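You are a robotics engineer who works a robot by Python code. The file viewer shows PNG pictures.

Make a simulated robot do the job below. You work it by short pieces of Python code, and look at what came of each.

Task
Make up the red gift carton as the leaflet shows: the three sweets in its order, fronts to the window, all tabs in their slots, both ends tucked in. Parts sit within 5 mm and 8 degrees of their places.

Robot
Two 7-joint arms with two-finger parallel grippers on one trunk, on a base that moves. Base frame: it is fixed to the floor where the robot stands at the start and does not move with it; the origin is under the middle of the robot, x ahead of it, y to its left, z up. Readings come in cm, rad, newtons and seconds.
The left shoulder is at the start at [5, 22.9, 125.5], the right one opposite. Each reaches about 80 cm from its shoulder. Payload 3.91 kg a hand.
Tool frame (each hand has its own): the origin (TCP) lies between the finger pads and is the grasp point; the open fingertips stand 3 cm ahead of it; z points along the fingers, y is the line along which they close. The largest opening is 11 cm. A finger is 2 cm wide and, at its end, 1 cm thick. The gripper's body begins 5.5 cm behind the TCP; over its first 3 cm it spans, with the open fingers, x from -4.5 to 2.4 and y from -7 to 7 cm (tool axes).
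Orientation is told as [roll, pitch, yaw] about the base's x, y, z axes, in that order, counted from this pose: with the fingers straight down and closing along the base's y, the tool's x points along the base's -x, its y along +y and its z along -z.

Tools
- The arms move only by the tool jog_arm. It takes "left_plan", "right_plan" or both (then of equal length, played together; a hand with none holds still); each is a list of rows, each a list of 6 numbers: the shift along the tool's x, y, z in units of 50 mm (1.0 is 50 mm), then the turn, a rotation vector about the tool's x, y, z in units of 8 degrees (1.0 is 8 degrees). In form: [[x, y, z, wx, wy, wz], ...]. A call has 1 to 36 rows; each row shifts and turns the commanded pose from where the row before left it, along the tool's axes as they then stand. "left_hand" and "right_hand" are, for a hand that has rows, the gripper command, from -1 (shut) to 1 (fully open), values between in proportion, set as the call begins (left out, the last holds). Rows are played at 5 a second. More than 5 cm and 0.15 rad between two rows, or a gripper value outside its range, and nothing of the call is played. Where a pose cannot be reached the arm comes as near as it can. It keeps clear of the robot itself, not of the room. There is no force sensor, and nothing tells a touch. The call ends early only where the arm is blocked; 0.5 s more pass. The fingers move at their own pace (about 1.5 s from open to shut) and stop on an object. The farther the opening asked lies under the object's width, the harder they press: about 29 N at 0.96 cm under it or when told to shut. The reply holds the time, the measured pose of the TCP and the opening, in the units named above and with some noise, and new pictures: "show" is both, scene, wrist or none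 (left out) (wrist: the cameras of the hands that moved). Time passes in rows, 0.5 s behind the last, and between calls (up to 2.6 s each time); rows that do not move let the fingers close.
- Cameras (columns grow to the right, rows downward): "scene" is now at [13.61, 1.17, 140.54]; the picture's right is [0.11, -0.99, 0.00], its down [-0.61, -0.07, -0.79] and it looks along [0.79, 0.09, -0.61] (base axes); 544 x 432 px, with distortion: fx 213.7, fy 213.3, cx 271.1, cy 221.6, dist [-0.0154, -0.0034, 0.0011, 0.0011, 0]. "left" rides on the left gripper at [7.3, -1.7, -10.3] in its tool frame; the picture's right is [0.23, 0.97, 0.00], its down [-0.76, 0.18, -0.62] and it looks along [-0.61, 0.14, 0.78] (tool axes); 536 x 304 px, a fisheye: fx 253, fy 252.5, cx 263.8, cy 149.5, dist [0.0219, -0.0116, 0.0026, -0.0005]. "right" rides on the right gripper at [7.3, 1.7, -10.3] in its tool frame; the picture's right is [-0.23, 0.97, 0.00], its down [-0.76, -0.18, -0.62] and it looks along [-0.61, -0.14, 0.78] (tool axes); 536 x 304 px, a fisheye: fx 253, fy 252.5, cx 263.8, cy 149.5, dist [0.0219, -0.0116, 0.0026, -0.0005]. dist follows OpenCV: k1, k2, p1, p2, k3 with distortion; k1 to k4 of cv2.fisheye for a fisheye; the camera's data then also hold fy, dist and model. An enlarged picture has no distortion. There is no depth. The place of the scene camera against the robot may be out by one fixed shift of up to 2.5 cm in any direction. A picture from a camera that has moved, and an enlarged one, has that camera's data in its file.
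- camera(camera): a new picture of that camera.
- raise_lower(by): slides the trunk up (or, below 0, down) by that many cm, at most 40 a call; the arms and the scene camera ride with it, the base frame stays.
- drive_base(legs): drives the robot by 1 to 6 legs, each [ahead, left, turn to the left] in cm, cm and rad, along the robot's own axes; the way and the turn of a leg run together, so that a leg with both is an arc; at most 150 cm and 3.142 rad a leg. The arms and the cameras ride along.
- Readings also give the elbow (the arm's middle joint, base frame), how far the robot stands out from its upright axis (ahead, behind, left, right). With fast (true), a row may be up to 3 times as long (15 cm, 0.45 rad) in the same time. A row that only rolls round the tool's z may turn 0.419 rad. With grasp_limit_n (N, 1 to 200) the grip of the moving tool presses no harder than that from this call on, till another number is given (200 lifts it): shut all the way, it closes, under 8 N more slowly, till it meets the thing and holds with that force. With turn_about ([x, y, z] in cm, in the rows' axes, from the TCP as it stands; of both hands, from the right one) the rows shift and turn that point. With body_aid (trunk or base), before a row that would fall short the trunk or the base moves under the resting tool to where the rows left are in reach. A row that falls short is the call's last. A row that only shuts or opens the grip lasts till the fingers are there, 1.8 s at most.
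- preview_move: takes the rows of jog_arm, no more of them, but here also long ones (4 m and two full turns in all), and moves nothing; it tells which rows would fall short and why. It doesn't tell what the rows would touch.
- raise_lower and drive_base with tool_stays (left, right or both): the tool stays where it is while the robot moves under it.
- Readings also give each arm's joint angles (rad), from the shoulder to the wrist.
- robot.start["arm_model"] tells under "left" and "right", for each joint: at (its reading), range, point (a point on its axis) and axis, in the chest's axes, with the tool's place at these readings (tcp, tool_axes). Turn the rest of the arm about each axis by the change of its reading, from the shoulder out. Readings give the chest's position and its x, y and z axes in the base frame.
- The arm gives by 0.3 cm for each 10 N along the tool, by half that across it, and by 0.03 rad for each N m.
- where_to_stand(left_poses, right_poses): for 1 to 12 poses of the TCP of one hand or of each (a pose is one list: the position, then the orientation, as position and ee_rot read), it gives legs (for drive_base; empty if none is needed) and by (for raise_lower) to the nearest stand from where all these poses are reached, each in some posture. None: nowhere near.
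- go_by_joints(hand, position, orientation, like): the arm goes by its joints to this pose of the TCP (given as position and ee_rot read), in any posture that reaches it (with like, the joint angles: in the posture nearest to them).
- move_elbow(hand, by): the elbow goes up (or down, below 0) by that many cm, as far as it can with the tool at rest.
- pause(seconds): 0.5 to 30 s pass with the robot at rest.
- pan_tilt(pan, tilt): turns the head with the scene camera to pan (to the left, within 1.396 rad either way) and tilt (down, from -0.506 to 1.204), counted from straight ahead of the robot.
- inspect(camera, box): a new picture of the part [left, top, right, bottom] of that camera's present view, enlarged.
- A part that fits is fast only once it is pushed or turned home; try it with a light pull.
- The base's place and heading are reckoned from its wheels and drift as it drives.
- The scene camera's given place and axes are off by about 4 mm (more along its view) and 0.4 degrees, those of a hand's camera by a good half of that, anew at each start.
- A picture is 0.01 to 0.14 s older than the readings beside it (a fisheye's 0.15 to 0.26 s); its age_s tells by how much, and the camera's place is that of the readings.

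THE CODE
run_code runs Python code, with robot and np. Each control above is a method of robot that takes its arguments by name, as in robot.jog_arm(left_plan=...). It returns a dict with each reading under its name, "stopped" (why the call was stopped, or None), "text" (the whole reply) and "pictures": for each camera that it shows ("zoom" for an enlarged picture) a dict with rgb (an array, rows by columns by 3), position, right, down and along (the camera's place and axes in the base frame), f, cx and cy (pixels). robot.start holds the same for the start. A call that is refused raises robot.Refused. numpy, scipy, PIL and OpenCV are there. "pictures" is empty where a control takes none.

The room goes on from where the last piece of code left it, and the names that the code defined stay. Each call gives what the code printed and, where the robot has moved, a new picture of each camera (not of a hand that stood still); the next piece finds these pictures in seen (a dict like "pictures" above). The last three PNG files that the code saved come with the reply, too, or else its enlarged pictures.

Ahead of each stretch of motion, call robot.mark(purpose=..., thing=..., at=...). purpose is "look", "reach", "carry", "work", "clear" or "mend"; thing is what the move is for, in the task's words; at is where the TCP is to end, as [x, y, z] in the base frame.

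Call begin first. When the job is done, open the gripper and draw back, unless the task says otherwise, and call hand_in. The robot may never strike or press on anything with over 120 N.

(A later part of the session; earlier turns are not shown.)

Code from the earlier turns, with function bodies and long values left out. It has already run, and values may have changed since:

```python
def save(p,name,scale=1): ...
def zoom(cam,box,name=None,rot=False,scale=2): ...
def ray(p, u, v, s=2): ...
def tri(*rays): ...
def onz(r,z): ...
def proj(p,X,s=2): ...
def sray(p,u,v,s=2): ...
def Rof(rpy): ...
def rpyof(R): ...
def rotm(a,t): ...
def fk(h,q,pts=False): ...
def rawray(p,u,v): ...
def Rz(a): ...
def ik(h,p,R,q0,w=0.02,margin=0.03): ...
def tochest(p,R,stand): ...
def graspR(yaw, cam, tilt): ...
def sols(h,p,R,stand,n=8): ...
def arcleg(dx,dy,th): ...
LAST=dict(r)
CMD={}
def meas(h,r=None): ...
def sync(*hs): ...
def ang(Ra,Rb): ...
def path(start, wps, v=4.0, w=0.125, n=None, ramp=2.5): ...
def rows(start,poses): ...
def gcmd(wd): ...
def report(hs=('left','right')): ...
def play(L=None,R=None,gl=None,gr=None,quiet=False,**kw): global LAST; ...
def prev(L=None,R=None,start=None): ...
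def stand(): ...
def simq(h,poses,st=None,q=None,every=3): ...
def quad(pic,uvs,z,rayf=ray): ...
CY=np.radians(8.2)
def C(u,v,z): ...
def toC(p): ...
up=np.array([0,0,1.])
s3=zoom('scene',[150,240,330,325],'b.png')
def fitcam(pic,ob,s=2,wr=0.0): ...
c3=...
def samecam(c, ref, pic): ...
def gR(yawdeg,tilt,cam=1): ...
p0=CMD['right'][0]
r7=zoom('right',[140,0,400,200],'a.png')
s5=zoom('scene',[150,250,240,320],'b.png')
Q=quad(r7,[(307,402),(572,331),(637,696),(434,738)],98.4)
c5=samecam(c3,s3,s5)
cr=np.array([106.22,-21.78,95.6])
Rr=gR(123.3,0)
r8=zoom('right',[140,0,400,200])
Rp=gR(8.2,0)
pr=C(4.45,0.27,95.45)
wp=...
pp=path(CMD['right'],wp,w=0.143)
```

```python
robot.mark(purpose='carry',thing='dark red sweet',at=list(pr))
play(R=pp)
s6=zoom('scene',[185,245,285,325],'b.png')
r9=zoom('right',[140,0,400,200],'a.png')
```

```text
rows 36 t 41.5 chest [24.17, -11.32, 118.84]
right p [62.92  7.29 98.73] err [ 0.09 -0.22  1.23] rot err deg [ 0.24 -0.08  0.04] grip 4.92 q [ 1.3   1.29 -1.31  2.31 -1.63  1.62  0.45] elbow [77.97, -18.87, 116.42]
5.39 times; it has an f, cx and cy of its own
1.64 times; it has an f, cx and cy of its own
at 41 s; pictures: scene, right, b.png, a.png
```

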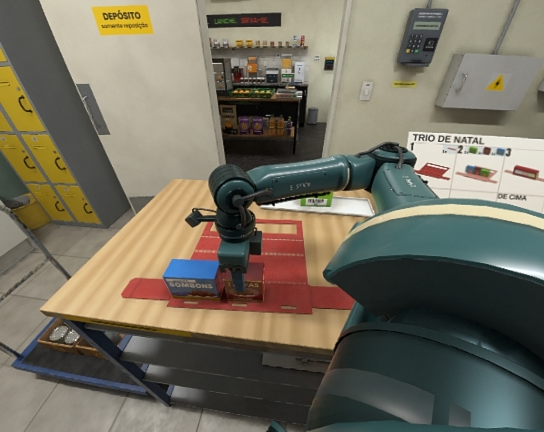

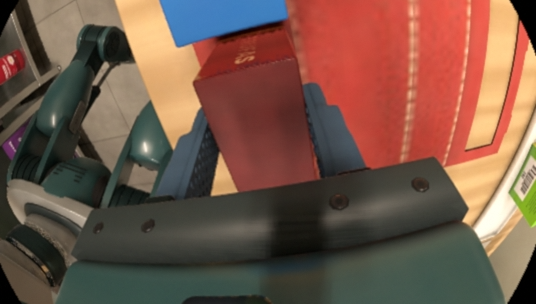

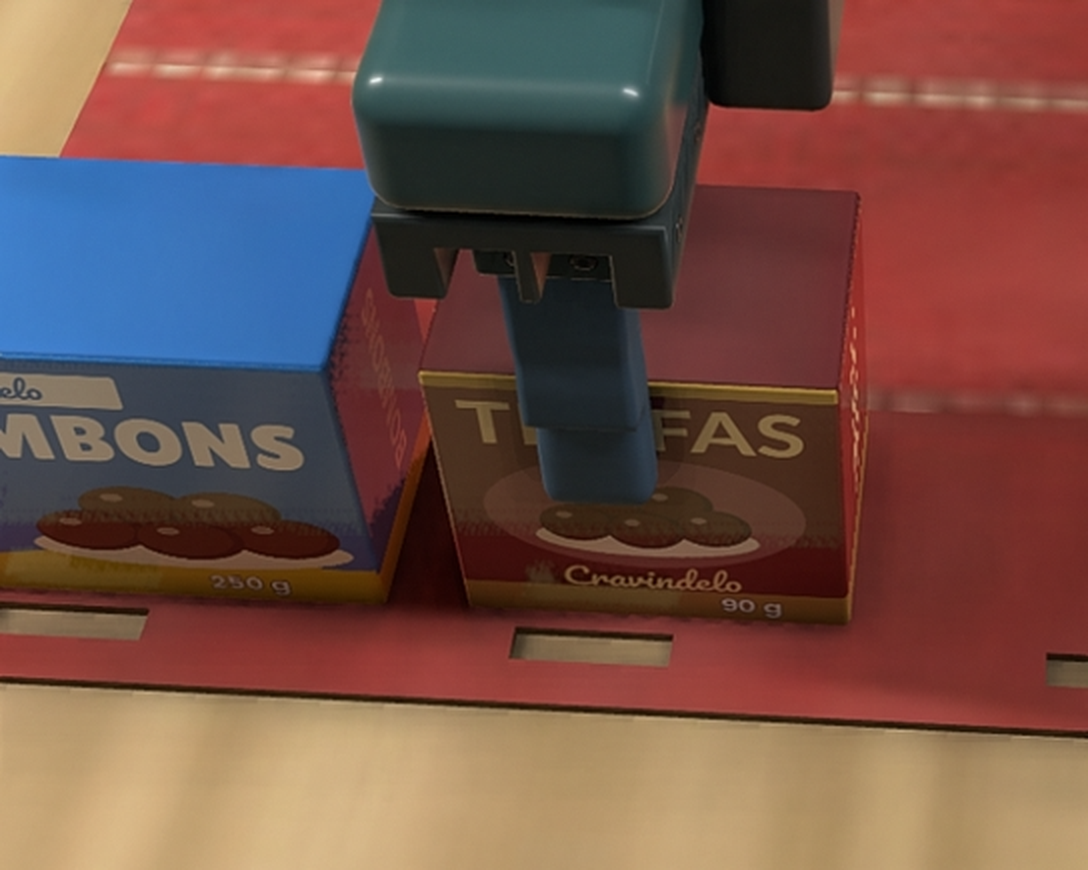

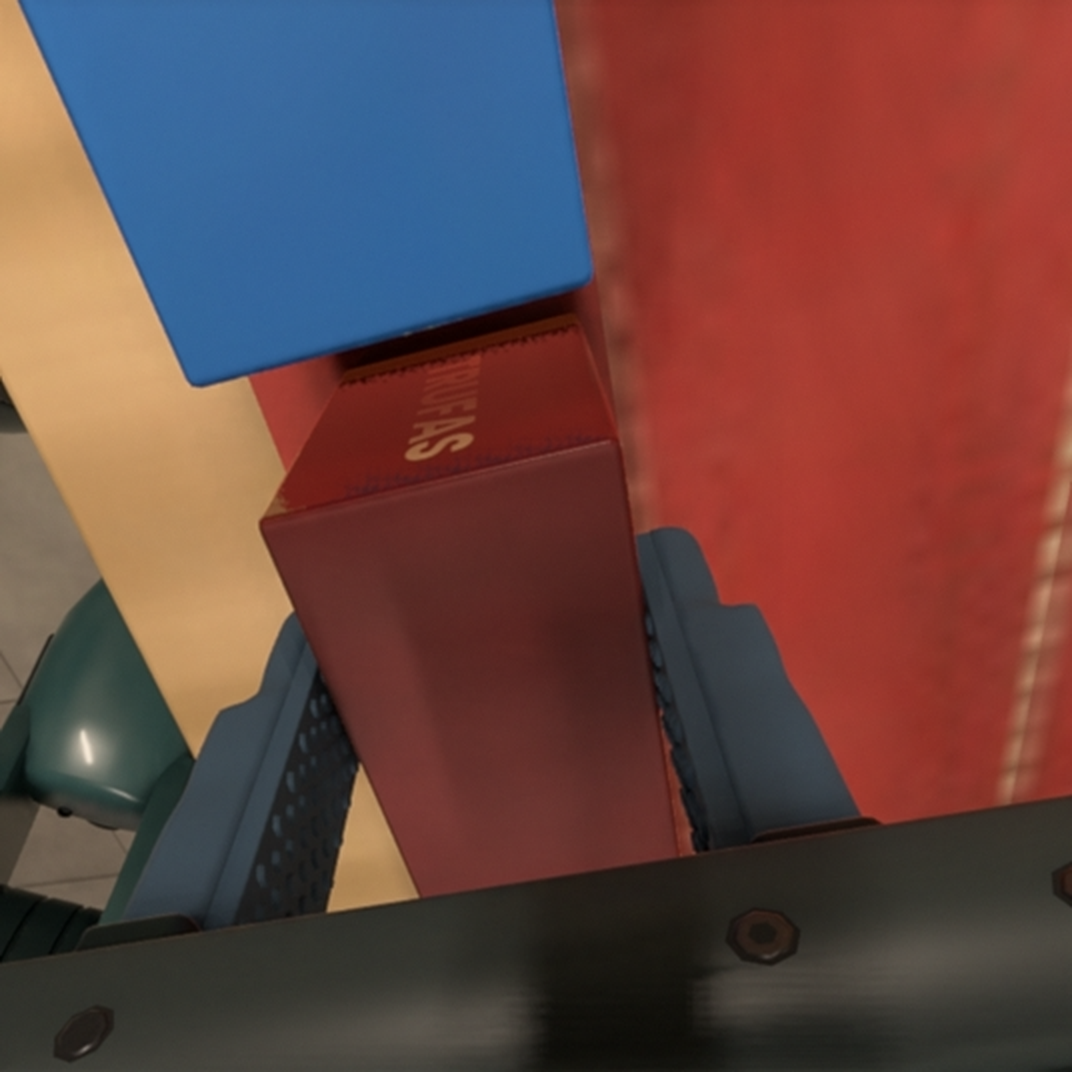

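```python
print(LAST['text'])
c6=samecam(c3,s3,s6)
for n,uv in [('sLfr',(148,610)),('sMfl',(516,627)),('sMfr',(673,634)),('sRfl',(1046,653)),('bluefootR',(386,603)),('redfootL',(471,606)),('redfootR',(849,624)),('redRB',(868,410))]: print(n,onz(ray(c6,*uv),0))
print([onz(ray(c6,*uv),7.8) for uv in [(419,371),(838,389),(859,193),(326,370)]])
print('wrist blue',toC(onz(ray(r9,191,387),98.2)),toC(onz(ray(r9,594,282),98.2)))
print('wrist red',toC(onz(ray(r9,260,522),98.1)),toC(onz(ray(r9,620,441),98.1)),toC(onz(ray(r9,419,897),98.1)),'foot',toC(onz(ray(r9,346,372),90.25)),toC(onz(ray(r9,575,313),90.25)))
print(toC(r9['position']),toC(LAST['right_position']))
print('at pick',onz(ray(r8,78,301,1),98.1),onz(ray(r8,323,244,1),98.1),onz(ray(r8,292,157,1),90.4),r8['position'])
```

```text
clock: 41.5
left_position: [18.98, 29.98, 110.97]
left_ee_rot: [-0.001, -0.002, 1.146]
left_grip_width: 11.01
left_joint angles: [-0.538, 2.311, 0.757, 2.154, 2.14, -1.302, 0.965]
left_elbow: [-9.52, 23.31, 136.7]
right_position: [62.92, 7.29, 98.73]
right_ee_rot: [0.002, 0.004, -1.427]
right_grip_width: 4.92
right_joint angles: [1.299, 1.286, -1.314, 2.313, -1.634, 1.616, 0.449]
right_elbow: [77.97, -18.87, 116.42]
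right joints allow a turn about the tool's z of: [2.443, -3.316]
trunk travel left (down, up): [-40.7, 9.6]
robot x, y, heading: [24.6, -11.32, 1.145]
stands out: [42.3, 29.5, 52.1, 58.4]
chest position: [24.17, -11.32, 118.84]
chest axes: [[0.4111, 0.9116, 0.0019], [-0.9116, 0.4111, -0.0006], [-0.0013, -0.0015, 1.0]]
head pan, tilt: [-0.951, 0.66]
sLfr [1.58 9.36 0.  ]
sMfl [1.61 1.64 0.  ]
sMfr [ 1.62 -1.62  0.  ]
sRfl [ 1.6  -9.28  0.  ]
bluefootR [2.   4.46 0.  ]
redfootL [2.03 2.67 0.  ]
redfootR [ 2.04 -5.21  0.  ]
redRB [ 7.31 -5.19 -0.  ]
[array([2.03, 2.66, 7.8 ]), array([ 2.04, -5.21,  7.8 ]), array([ 6.81, -5.21,  7.8 ]), array([1.96, 4.41, 7.8 ])]
wrist blue [ 2.01  4.8  98.2 ] [ 6.95  4.79 98.2 ]
wrist red [ 2.1   2.98 98.1 ] [ 7.    2.94 98.1 ] [ 2.04 -4.67 98.1 ] foot [ 2.12  2.99 90.25] [ 6.98  2.99 90.25]
[  6.3    6.61 108.9 ] [ 4.51 -0.63 98.73]
at pick [104.54 -26.38  98.1 ] [101.72 -22.22  98.1 ] [101.71 -22.24  90.4 ] [ 99.48 -24.45 105.72]
at 41 s; pictures: none, as the robot has not moved
```

```python
pr=C(4.42,0.72,98.62)
robot.mark(purpose='carry',thing='dark red sweet',at=list(pr))
play(R=[(C(4.47,-0.5,98.2),Rp),(C(4.47,-0.55,98.9),Rp),(C(4.47,-0.5,99.25),Rp),(C(4.45,-0.1,99.3),Rp),(C(4.42,0.45,99.3),Rp),(C(4.42,0.72,99.2),Rp),(C(4.42,0.72,98.9),Rp),(pr,Rp)])
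s6=zoom('scene',[185,245,285,325],'b.png')
```

```text
rows 8 t 43.2 chest [24.27, -11.28, 118.7]
right p [62.69  8.47 98.84] err [ 0.05 -0.14  0.22] rot err deg [-0.11 -0.07  0.1 ] grip 4.88 q [ 1.3   1.24 -1.31  2.29 -1.63  1.64  0.46] elbow [78.23, -16.98, 115.84]
5.39 times; it has an f, cx and cy of its own
at 43 s; pictures: scene, right, b.png
```

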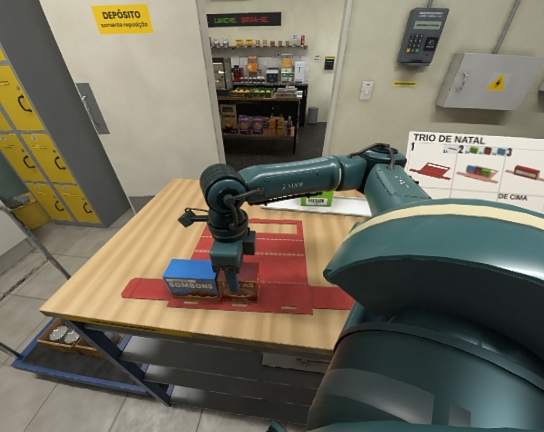

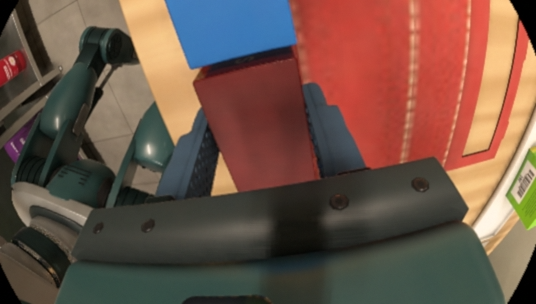

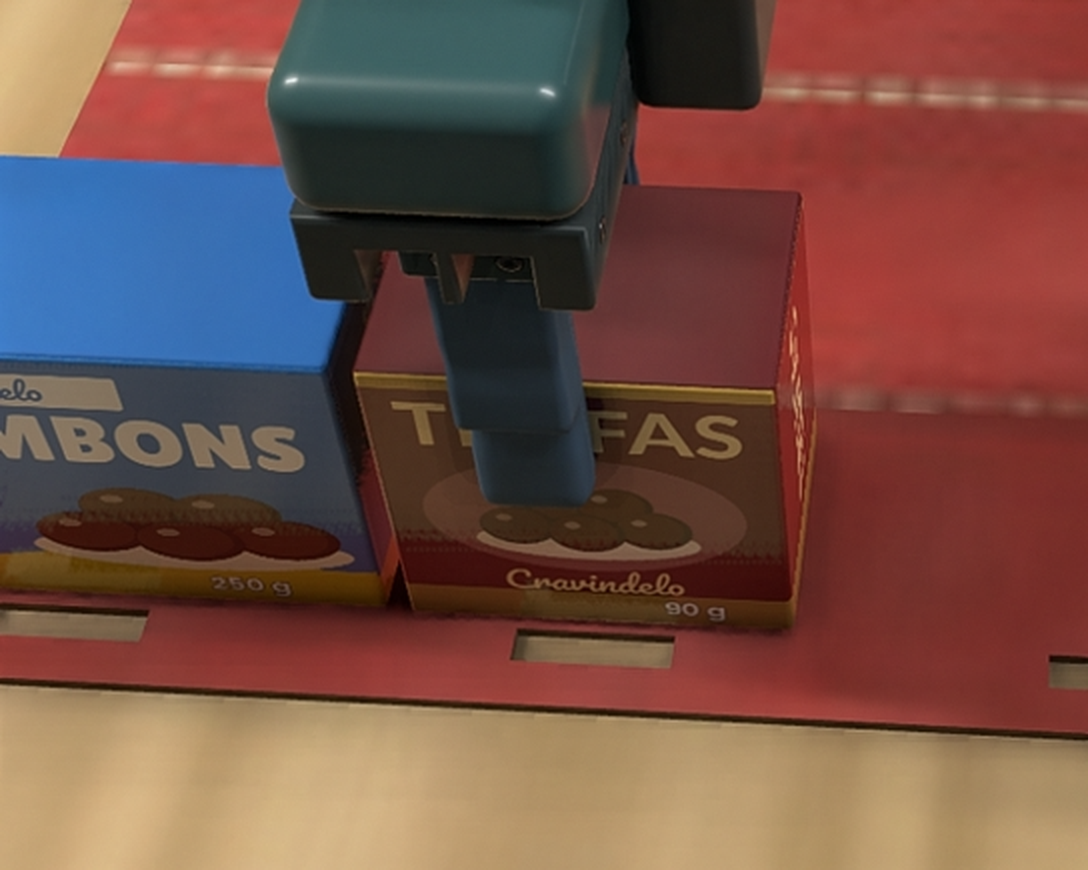

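```python
c6=samecam(c3,s3,s6)
for n,uv in [('sLfr',(148,612)),('sMfl',(517,629)),('sMfr',(675,636)),('sRfl',(1049,655)),('bluefootR',(387,605)),('redfootL',(414,610)),('redfootR',(794,630))]: print(n,onz(ray(c6,*uv),0))
cg=np.array([105.65,-7.3,95.6]);Rg=gR(11.2-180,0)
p0=CMD['right'][0]
wp=[(p0+up*4.0,Rp,2.5),(np.array([70,5,105.]),gR(-30,0)),(np.array([85,0,106.]),gR(-100,0)),(np.array([100,-5.5,105.5]),gR(-160,0)),(cg+up*8.5,Rg,3)]
pp=path(CMD['right'],wp,w=0.143);print(len(pp));simq('right',pp+[(cg,Rg)],every=4);prev(R=pp+[(cg,Rg)])
```

```text
sLfr [1.56 9.38 0.  ]
sMfl [1.58 1.67 0.  ]
sMfr [ 1.6 -1.6  0. ]
sRfl [ 1.59 -9.27  0.  ]
bluefootR [1.98 4.47 0.  ]
redfootL [1.9  3.89 0.  ]
redfootR [ 1.87 -4.03  0.  ]
27
0 [62.64  8.61 99.22] [ 1.31  1.23 -1.3   2.28 -1.62  1.65  0.47] 0.0 [ 78.15 -17.06 116.08]
4 [ 64.98   7.4  104.15] [ 1.41  1.3  -1.22  2.25 -1.48  1.75  0.69] 0.0 [ 78.11 -19.1  117.75]
8 [ 72.33   4.11 105.27] [ 1.41  1.5  -1.21  2.14 -1.47  1.75  0.95] 0.0 [ 76.95 -25.08 118.77]
12 [ 79.1    1.91 105.83] [ 1.41  1.58 -1.21  1.97 -1.49  1.76  1.25] 0.0 [ 76.13 -27.46 119.16]
16 [ 86.34  -0.48 106.  ] [ 1.41  1.61 -1.21  1.73 -1.53  1.76  1.55] 0.0 [ 75.88 -28.07 119.26]
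20 [ 94.    -3.35 105.81] [ 1.41  1.57 -1.21  1.42 -1.6   1.77  1.83] 0.0 [ 76.32 -26.97 119.07]
24 [103.35  -6.58 104.78] [ 1.47  1.38 -1.2   0.85 -1.76  1.76  1.91] 0.0 [ 77.79 -21.55 118.62]
27 [105.65  -7.3   95.6 ] [ 1.26  1.29 -1.23  0.63 -1.65  1.52  1.84] 0.0 [ 78.03 -19.05 116.15]
every row is in reach
at 43 s; pictures: scene
```

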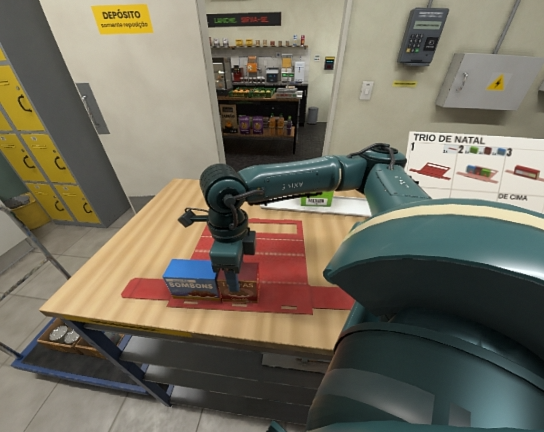

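```python
robot.mark(purpose='clear',thing='dark red sweet',at=list(p0+up*4))
play(R=[CMD['right']],gr=8.0,quiet=True)
robot.mark(purpose='reach',thing='green sweet',at=list(cg))
play(R=pp)
r10=zoom('right',[140,0,400,200],'a.png')
s7=zoom('scene',[150,240,330,325],'b.png')
```

```text
rows 27 t 49.8 chest [24.26, -11.25, 119.12]
right p [105.72  -7.24 104.01] err [ 0.07  0.06 -0.09] rot err deg [ 0.07 -0.05 -0.02] grip 8.02 q [ 1.41  1.28 -1.06  0.63 -1.9   1.75  1.83] elbow [78.08, -18.45, 118.69]
1.64 times; it has an f, cx and cy of its own
3.00 times; it has an f, cx and cy of its own
at 50 s; pictures: scene, right, a.png, b.png
```

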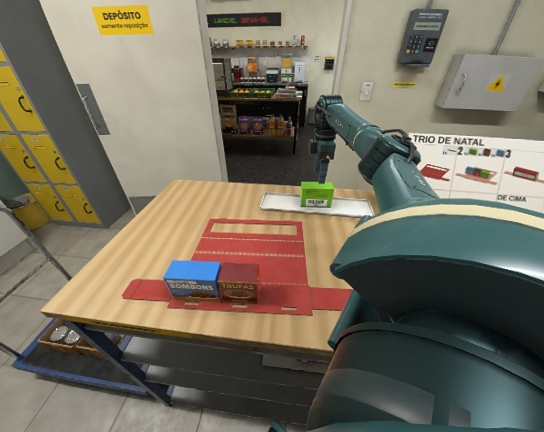

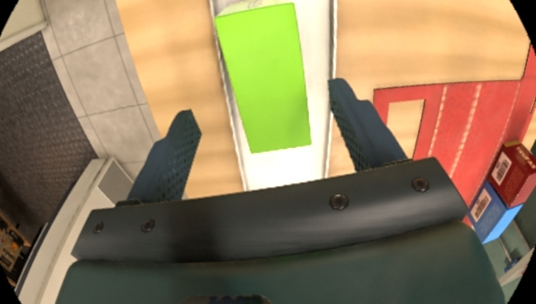

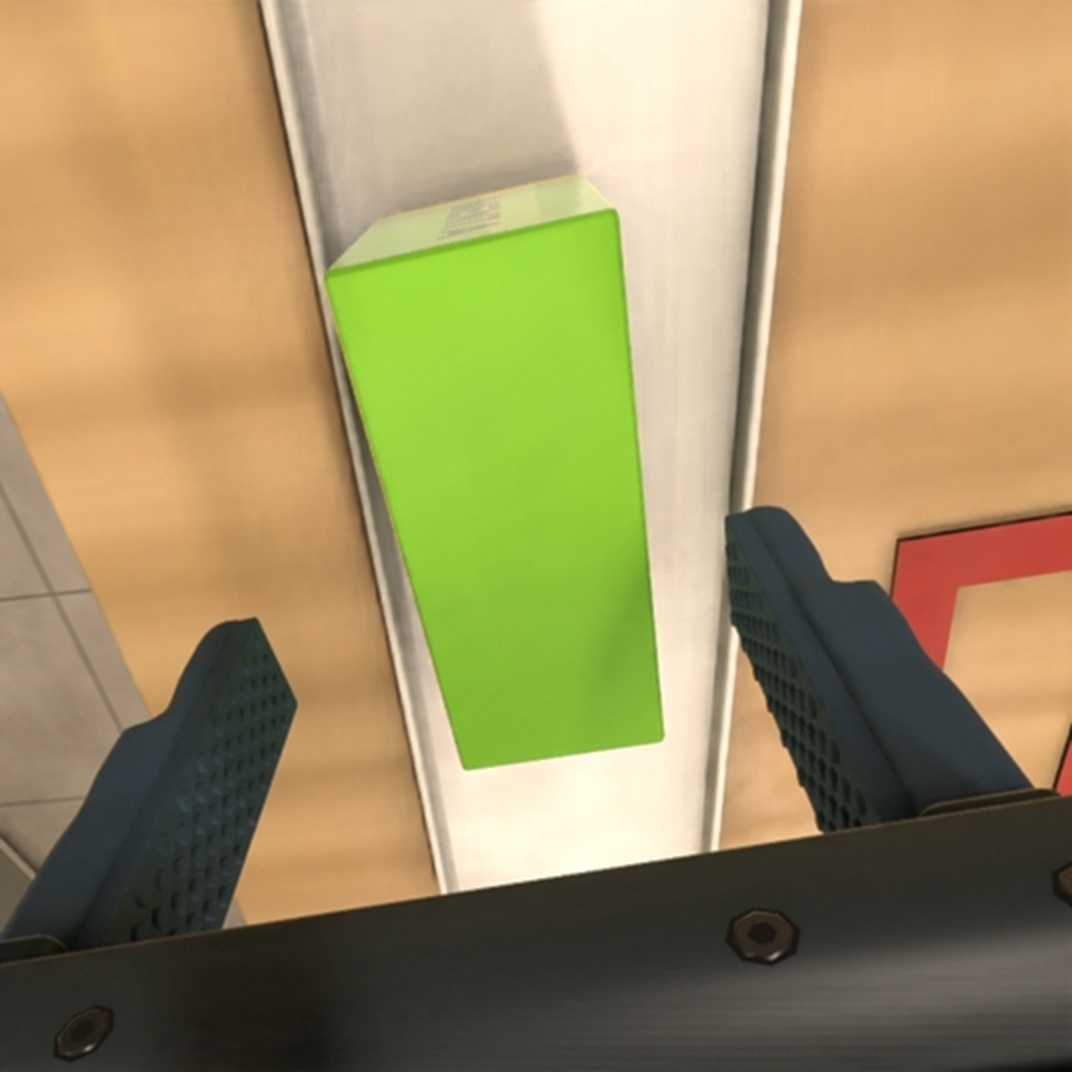

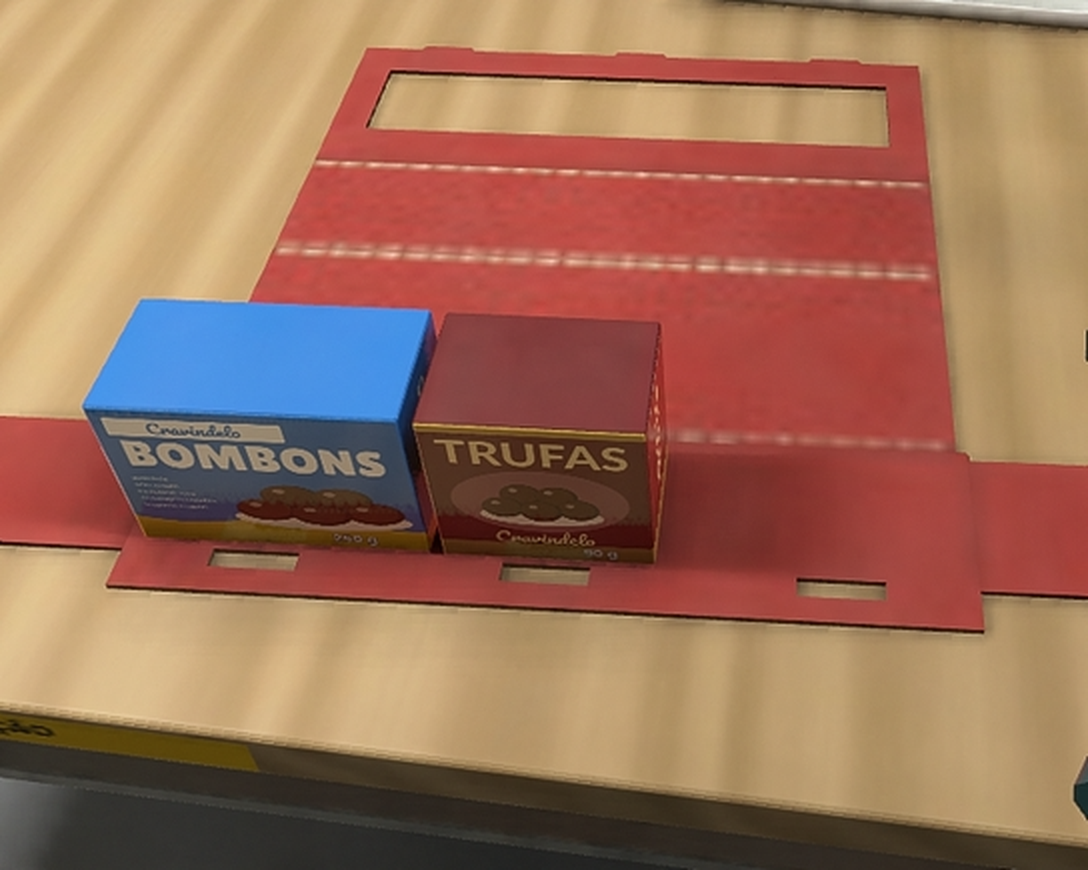

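```python
r11=zoom('right',[360,60,480,180],'c.png')
Q=quad(r10,[(325,272),(618,208),(664,740),(465,770)],98.15)
Rt=CMD['right'][1]
cg=Q.mean(0)-0.2*Rt[:,0]+0.09*Rt[:,1];cg[2]=95.4
d=(Q[2]-Q[1])+(Q[3]-Q[0]);yg=np.degrees(np.arctan2(d[1],d[0]))-90;print(cg,yg)
assert np.linalg.norm(cg[:2]-[105.65,-7.3])<1.2 and abs(yg-11)<3
Rg=gR(yg-180,0)
robot.mark(purpose='reach',thing='green sweet',at=list(cg))
play(R=path(CMD['right'],[(cg,Rg)],v=2.5),quiet=True)
play(R=[CMD['right']],gr=0,grasp_limit_n=28)
r12=zoom('right',[140,0,400,200],'a.png')
```

```text
2.65 times; it has an f, cx and cy of its own
98.15 c [105.3   -7.42  98.15] sides [np.float64(4.98), np.float64(11.11), np.float64(4.99), np.float64(11.14)] dirs [np.float64(-171.4), np.float64(98.7), np.float64(9.0), np.float64(-81.4)]
[105.18  -7.24  95.4 ] 8.640811362950714
rows 1 t 52.7 chest [24.26, -11.25, 119.12]
right p [105.18  -7.36  95.34] err [ 0.   -0.12 -0.06] rot err deg [0.16 0.08 0.25] grip 4.87 q [ 1.13  1.31 -1.06  0.68 -1.7   1.53  1.9 ] elbow [77.66, -19.65, 115.98]
1.64 times; it has an f, cx and cy of its own
at 53 s; pictures: scene, right, c.png, a.png
```

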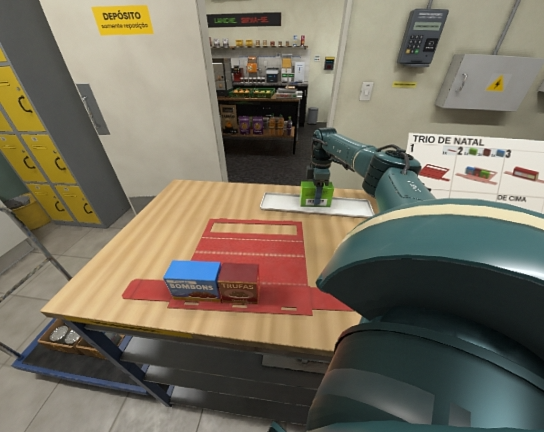

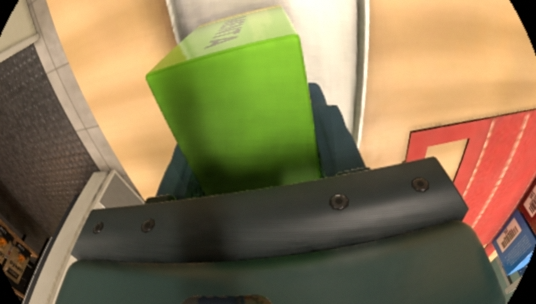

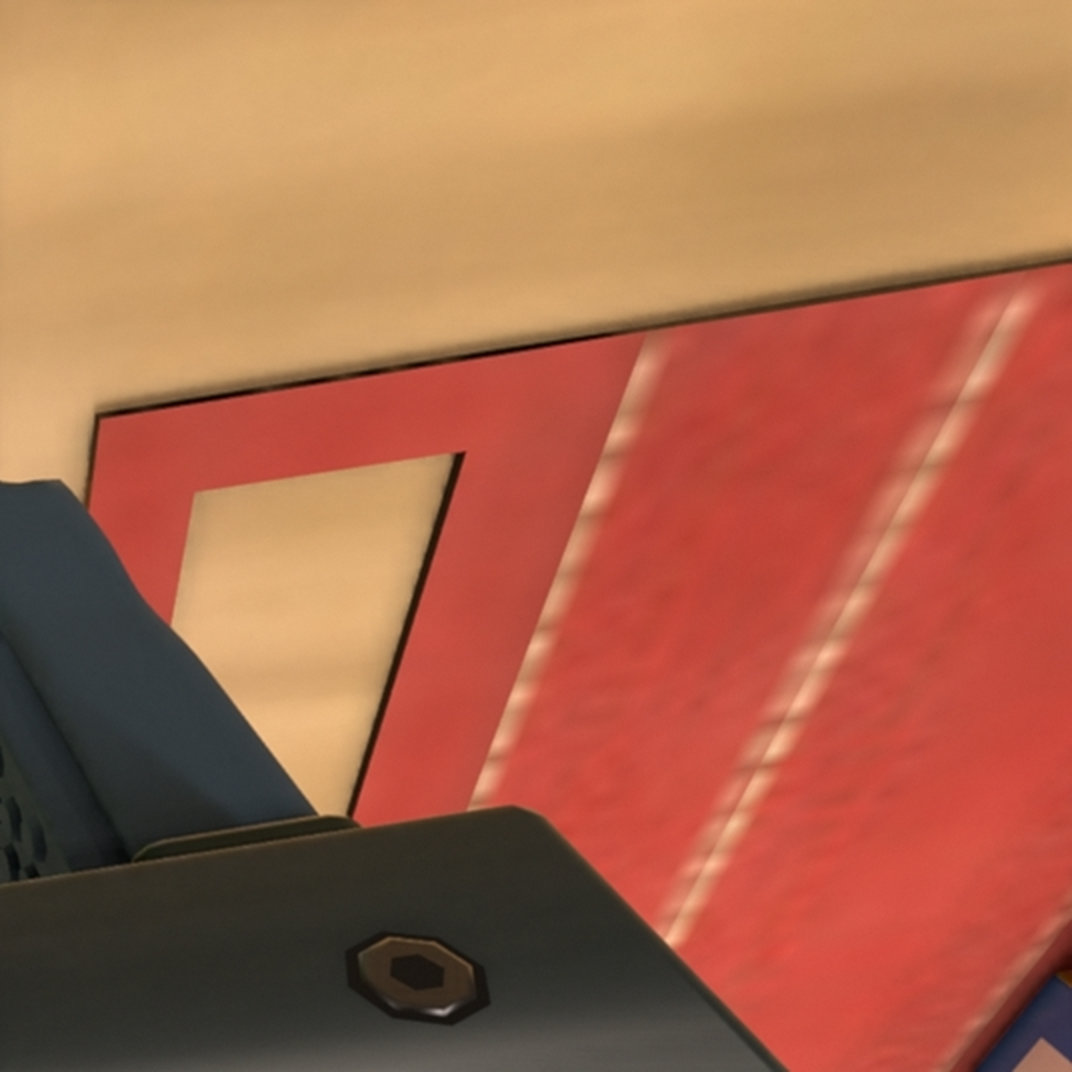

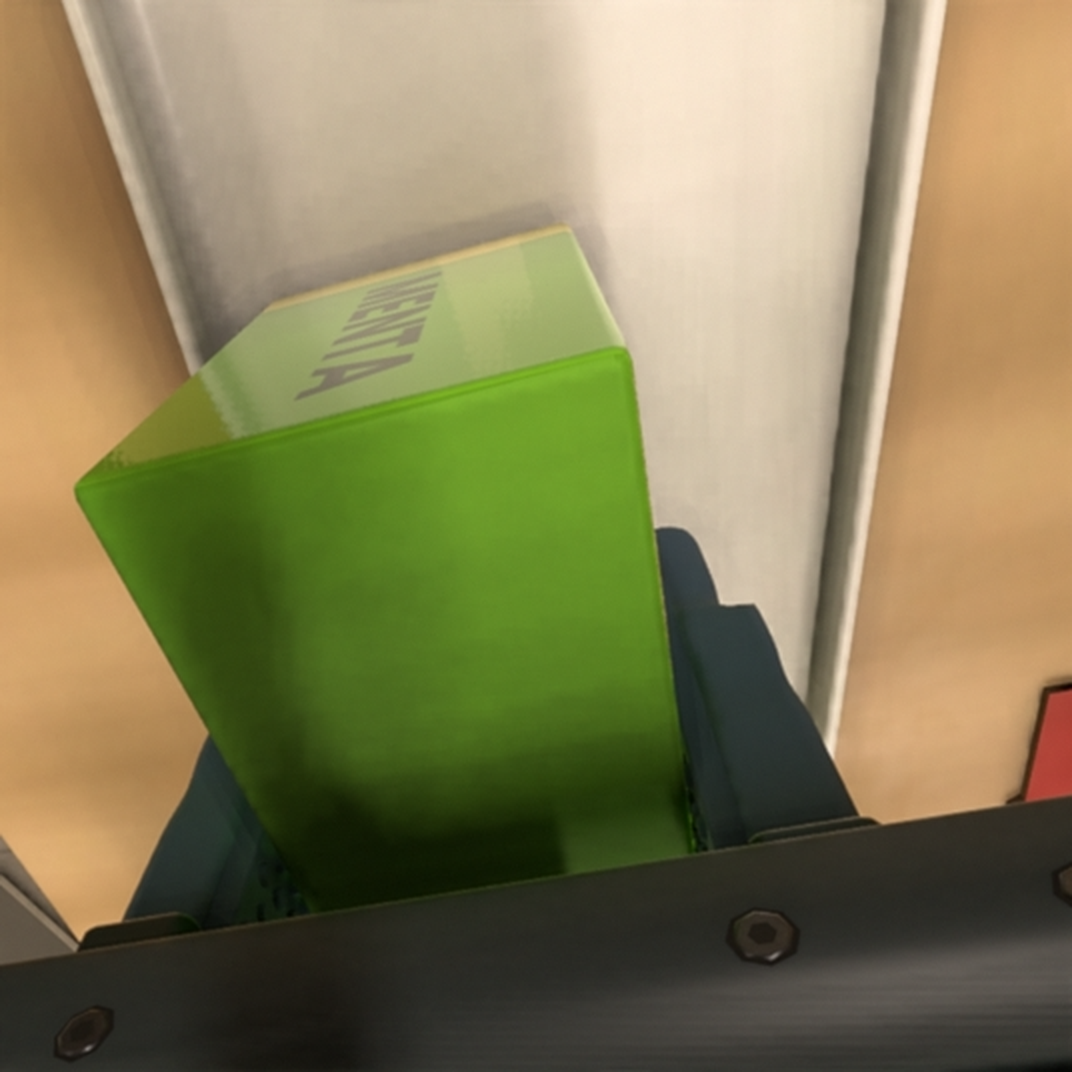

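```python
pg=C(4.42,-9.63,95.25)
wp=[(cg+up*3,Rg,1.5),(np.array([101,-6.5,102.5]),gR(-163,0)),(np.array([87,-5,104.]),gR(-95,0)),(np.array([73,-5,103.]),gR(-22,0)),(C(5.2,-11.3,100.8),gR(6,0)),(C(4.42,-10.5,99.3),Rp,2)]
pp=path(CMD['right'],wp,w=0.135);print(len(pp));simq('right',pp+[(pg,Rp)],every=6);prev(R=pp+[(pg,Rp)])
robot.mark(purpose='carry',thing='green sweet',at=list(pg))
play(R=pp)
s8=zoom('scene',[230,245,330,325],'b.png')
r13=zoom('right',[140,0,400,200],'a.png')
```

```text
29
0 [105.18  -7.24  95.57] [ 1.13  1.31 -1.06  0.68 -1.71  1.54  1.92] 0.0 [ 77.87 -19.75 115.85]
6 [ 96.66  -5.9  103.25] [ 1.16  1.59 -1.07  1.32 -1.58  1.66  1.85] 0.0 [ 76.05 -27.61 119.57]
12 [ 87.93  -5.01 104.  ] [ 1.16  1.75 -1.11  1.74 -1.49  1.62  1.33] 0.0 [ 74.01 -31.61 121.44]
18 [ 79.51  -5.   103.67] [ 1.18  1.86 -1.14  2.08 -1.45  1.57  0.76] 0.0 [ 72.24 -34.17 122.53]
24 [ 68.85  -4.38 102.26] [ 1.2   1.86 -1.16  2.44 -1.46  1.53  0.32] 0.0 [ 72.21 -34.23 122.39]
25 [ 66.54  -3.73 101.55] [ 1.18  1.8  -1.16  2.48 -1.48  1.53  0.28] 0.37 [ 73.23 -32.83 121.85]
26 [ 64.96  -3.08 100.64] [ 1.14  1.73 -1.15  2.48 -1.5   1.53  0.23] 1.08 [ 74.33 -31.09 121.19]
27 [64.39 -2.65 99.66] [ 1.09  1.7  -1.14  2.48 -1.53  1.51  0.24] 1.22 [ 74.84 -30.17 120.83]
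28 [64.24 -2.49 99.3 ] [ 1.05  1.69 -1.12  2.48 -1.54  1.5   0.24] 1.22 [ 74.99 -29.87 120.78]
29 [64.12 -1.63 95.25] [ 0.95  1.64 -1.2   2.48 -1.72  1.4   0.3 ] 0.53 [ 75.64 -28.58 119.79]
right hand would fall short: row 27 (row 27: joint 4 at its end (1 is at the shoulder); short by 1.1 cm and 0.052 rad; another posture of the arm reaches the last pose; with body_aid the robot looks for a place from which the rows are in reach)
rows 29 t 58.6 chest [24.26, -11.26, 119.16]
right p [ 65.92  -3.44 101.05] err [ 1.68 -0.95  1.75] rot err deg [-0.46  0.53 -4.89] grip 4.87 q [ 1.15  1.78 -1.15  2.51 -1.5   1.51  0.26] elbow [73.63, -32.16, 122.0]
5.41 times; it has an f, cx and cy of its own
1.64 times; it has an f, cx and cy of its own
at 59 s; pictures: scene, right, b.png, a.png
```

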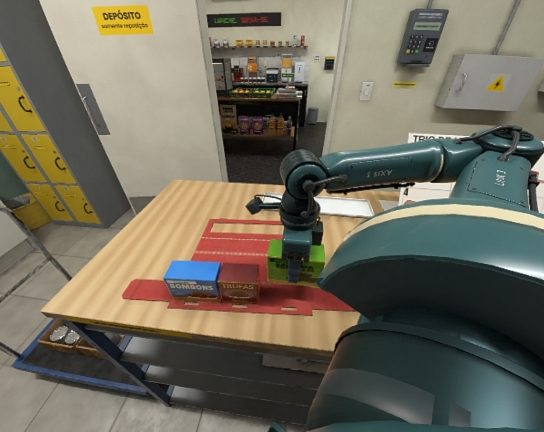

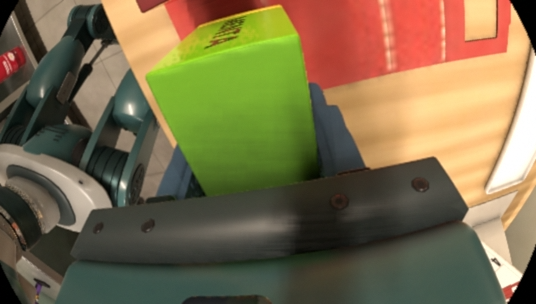

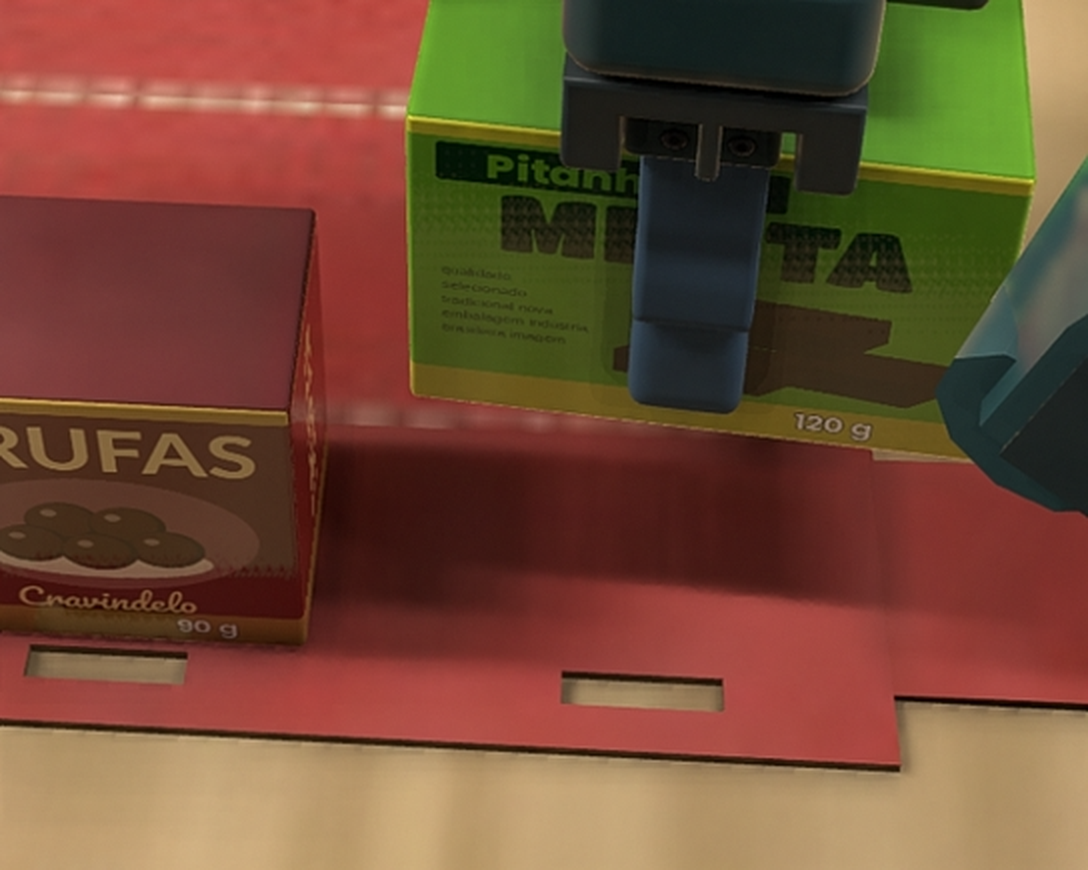

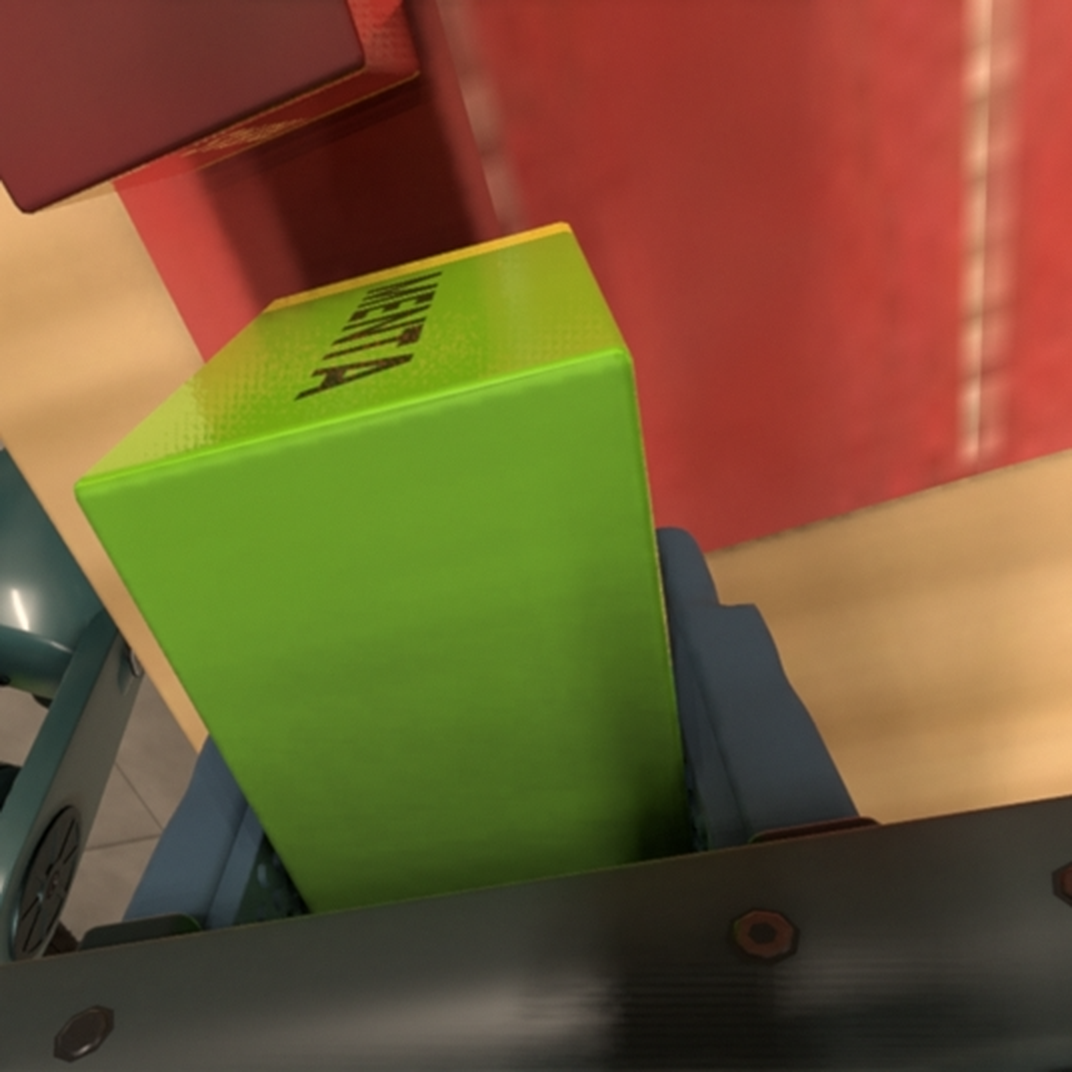

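```python
tgt=C(-35.5,0,0);x0,y0,h0=LAST['robot x, y, heading']
d=Rz(-h0)@np.array([tgt[0]-x0,tgt[1]-y0,0]);leg=arcleg(d[0],d[1],CY-h0);print(tgt,leg)
robot.mark(purpose='carry',thing='green sweet',at=list(pg))
LAST=robot.drive_base(legs=[leg],tool_stays='right');print(LAST['stopped'])
LAST=robot.pan_tilt(pan=0.0,tilt=0.72);print(LAST['text']);sync()
s9=zoom('scene',[150,190,400,370],'b.png')
```

```text
[23.23  2.21  0.  ] [7.340000571473335, 12.132759857581588, -1.001883001336465]
None
clock: 68.9
left_position: [55.3, 28.34, 110.89]
left_ee_rot: [0.0, -0.001, 0.126]
left_grip_width: 11.01
left_joint angles: [-0.539, 2.311, 0.756, 2.155, 2.136, -1.299, 0.967]
left_elbow: [34.58, 48.8, 136.87]
right_position: [65.77, -4.28, 101.21]
right_ee_rot: [-0.006, -0.006, -1.537]
right_grip_width: 4.87
right_joint angles: [1.337, 0.606, -1.251, 1.906, -1.691, 1.813, -0.225]
right_elbow: [58.46, -32.47, 113.59]
trunk travel left (down, up): [-40.9, 9.4]
robot x, y, heading: [22.9, 2.22, 0.132]
stands out: [47.7, 29.5, 52.0, 45.5]
chest position: [22.87, 2.4, 118.84]
chest axes: [[0.9922, 0.1243, -0.0001], [-0.1243, 0.9922, 0.0], [0.0001, 0.0, 1.0]]
head pan, tilt: [0.0, 0.721]
2.15 times; it has an f, cx and cy of its own
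at 69 s; pictures: scene, right, left, b.png
```

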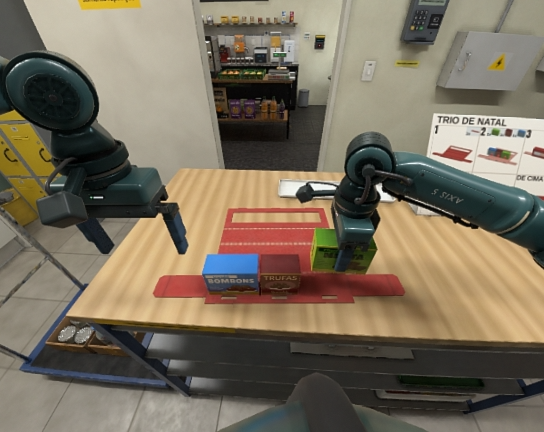

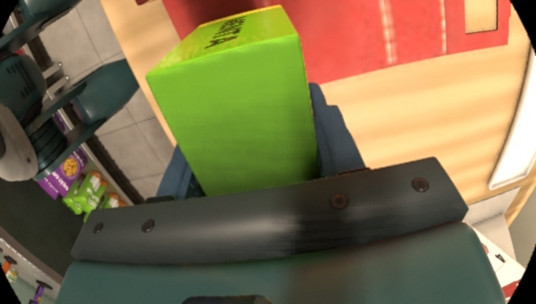

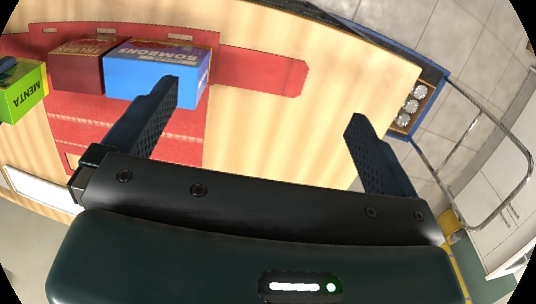

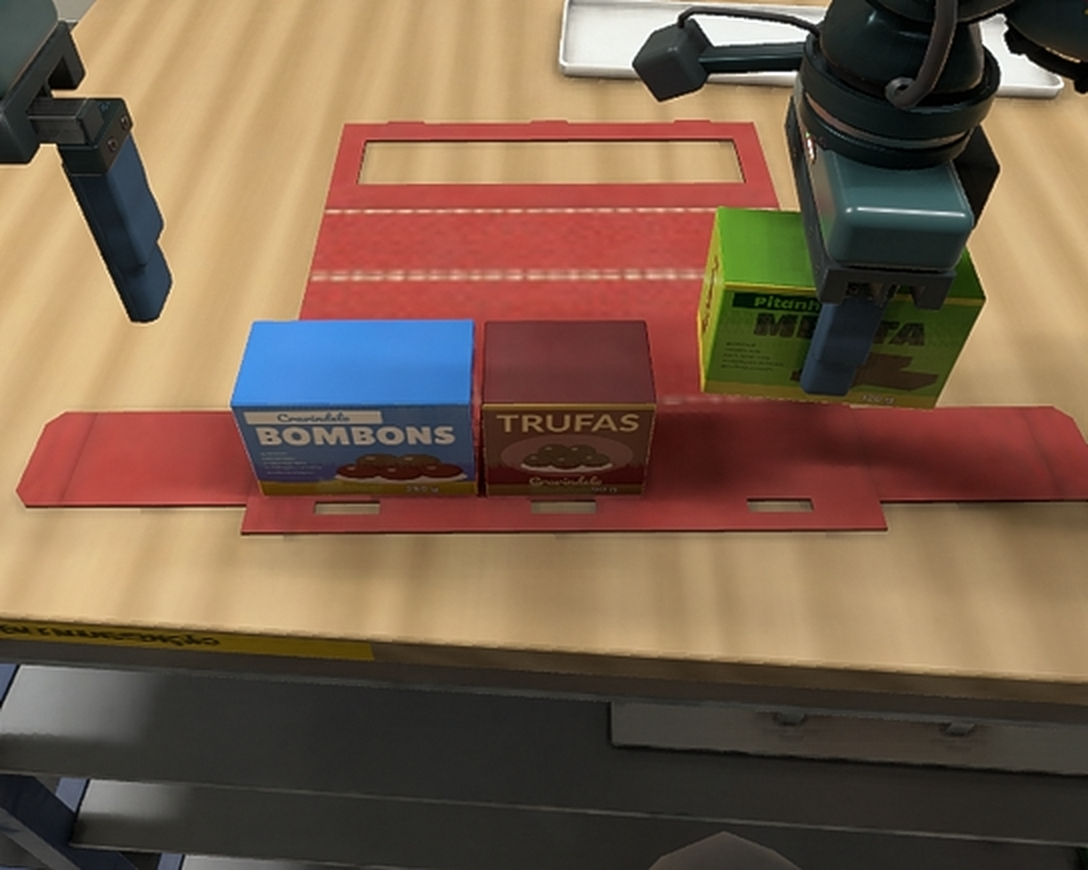

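```python
l1=zoom('left',[120,15,320,150],'a.png')
r14=zoom('right',[290,0,530,110],'b.png')
l2=zoom('left',[20,15,140,180],'c.png')
```

```text
2.21 times; it has an f, cx and cy of its own
1.04 times; it has an f, cx and cy of its own
1.87 times; it has an f, cx and cy of its own
at 69 s; pictures: a.png, b.png, c.png
```

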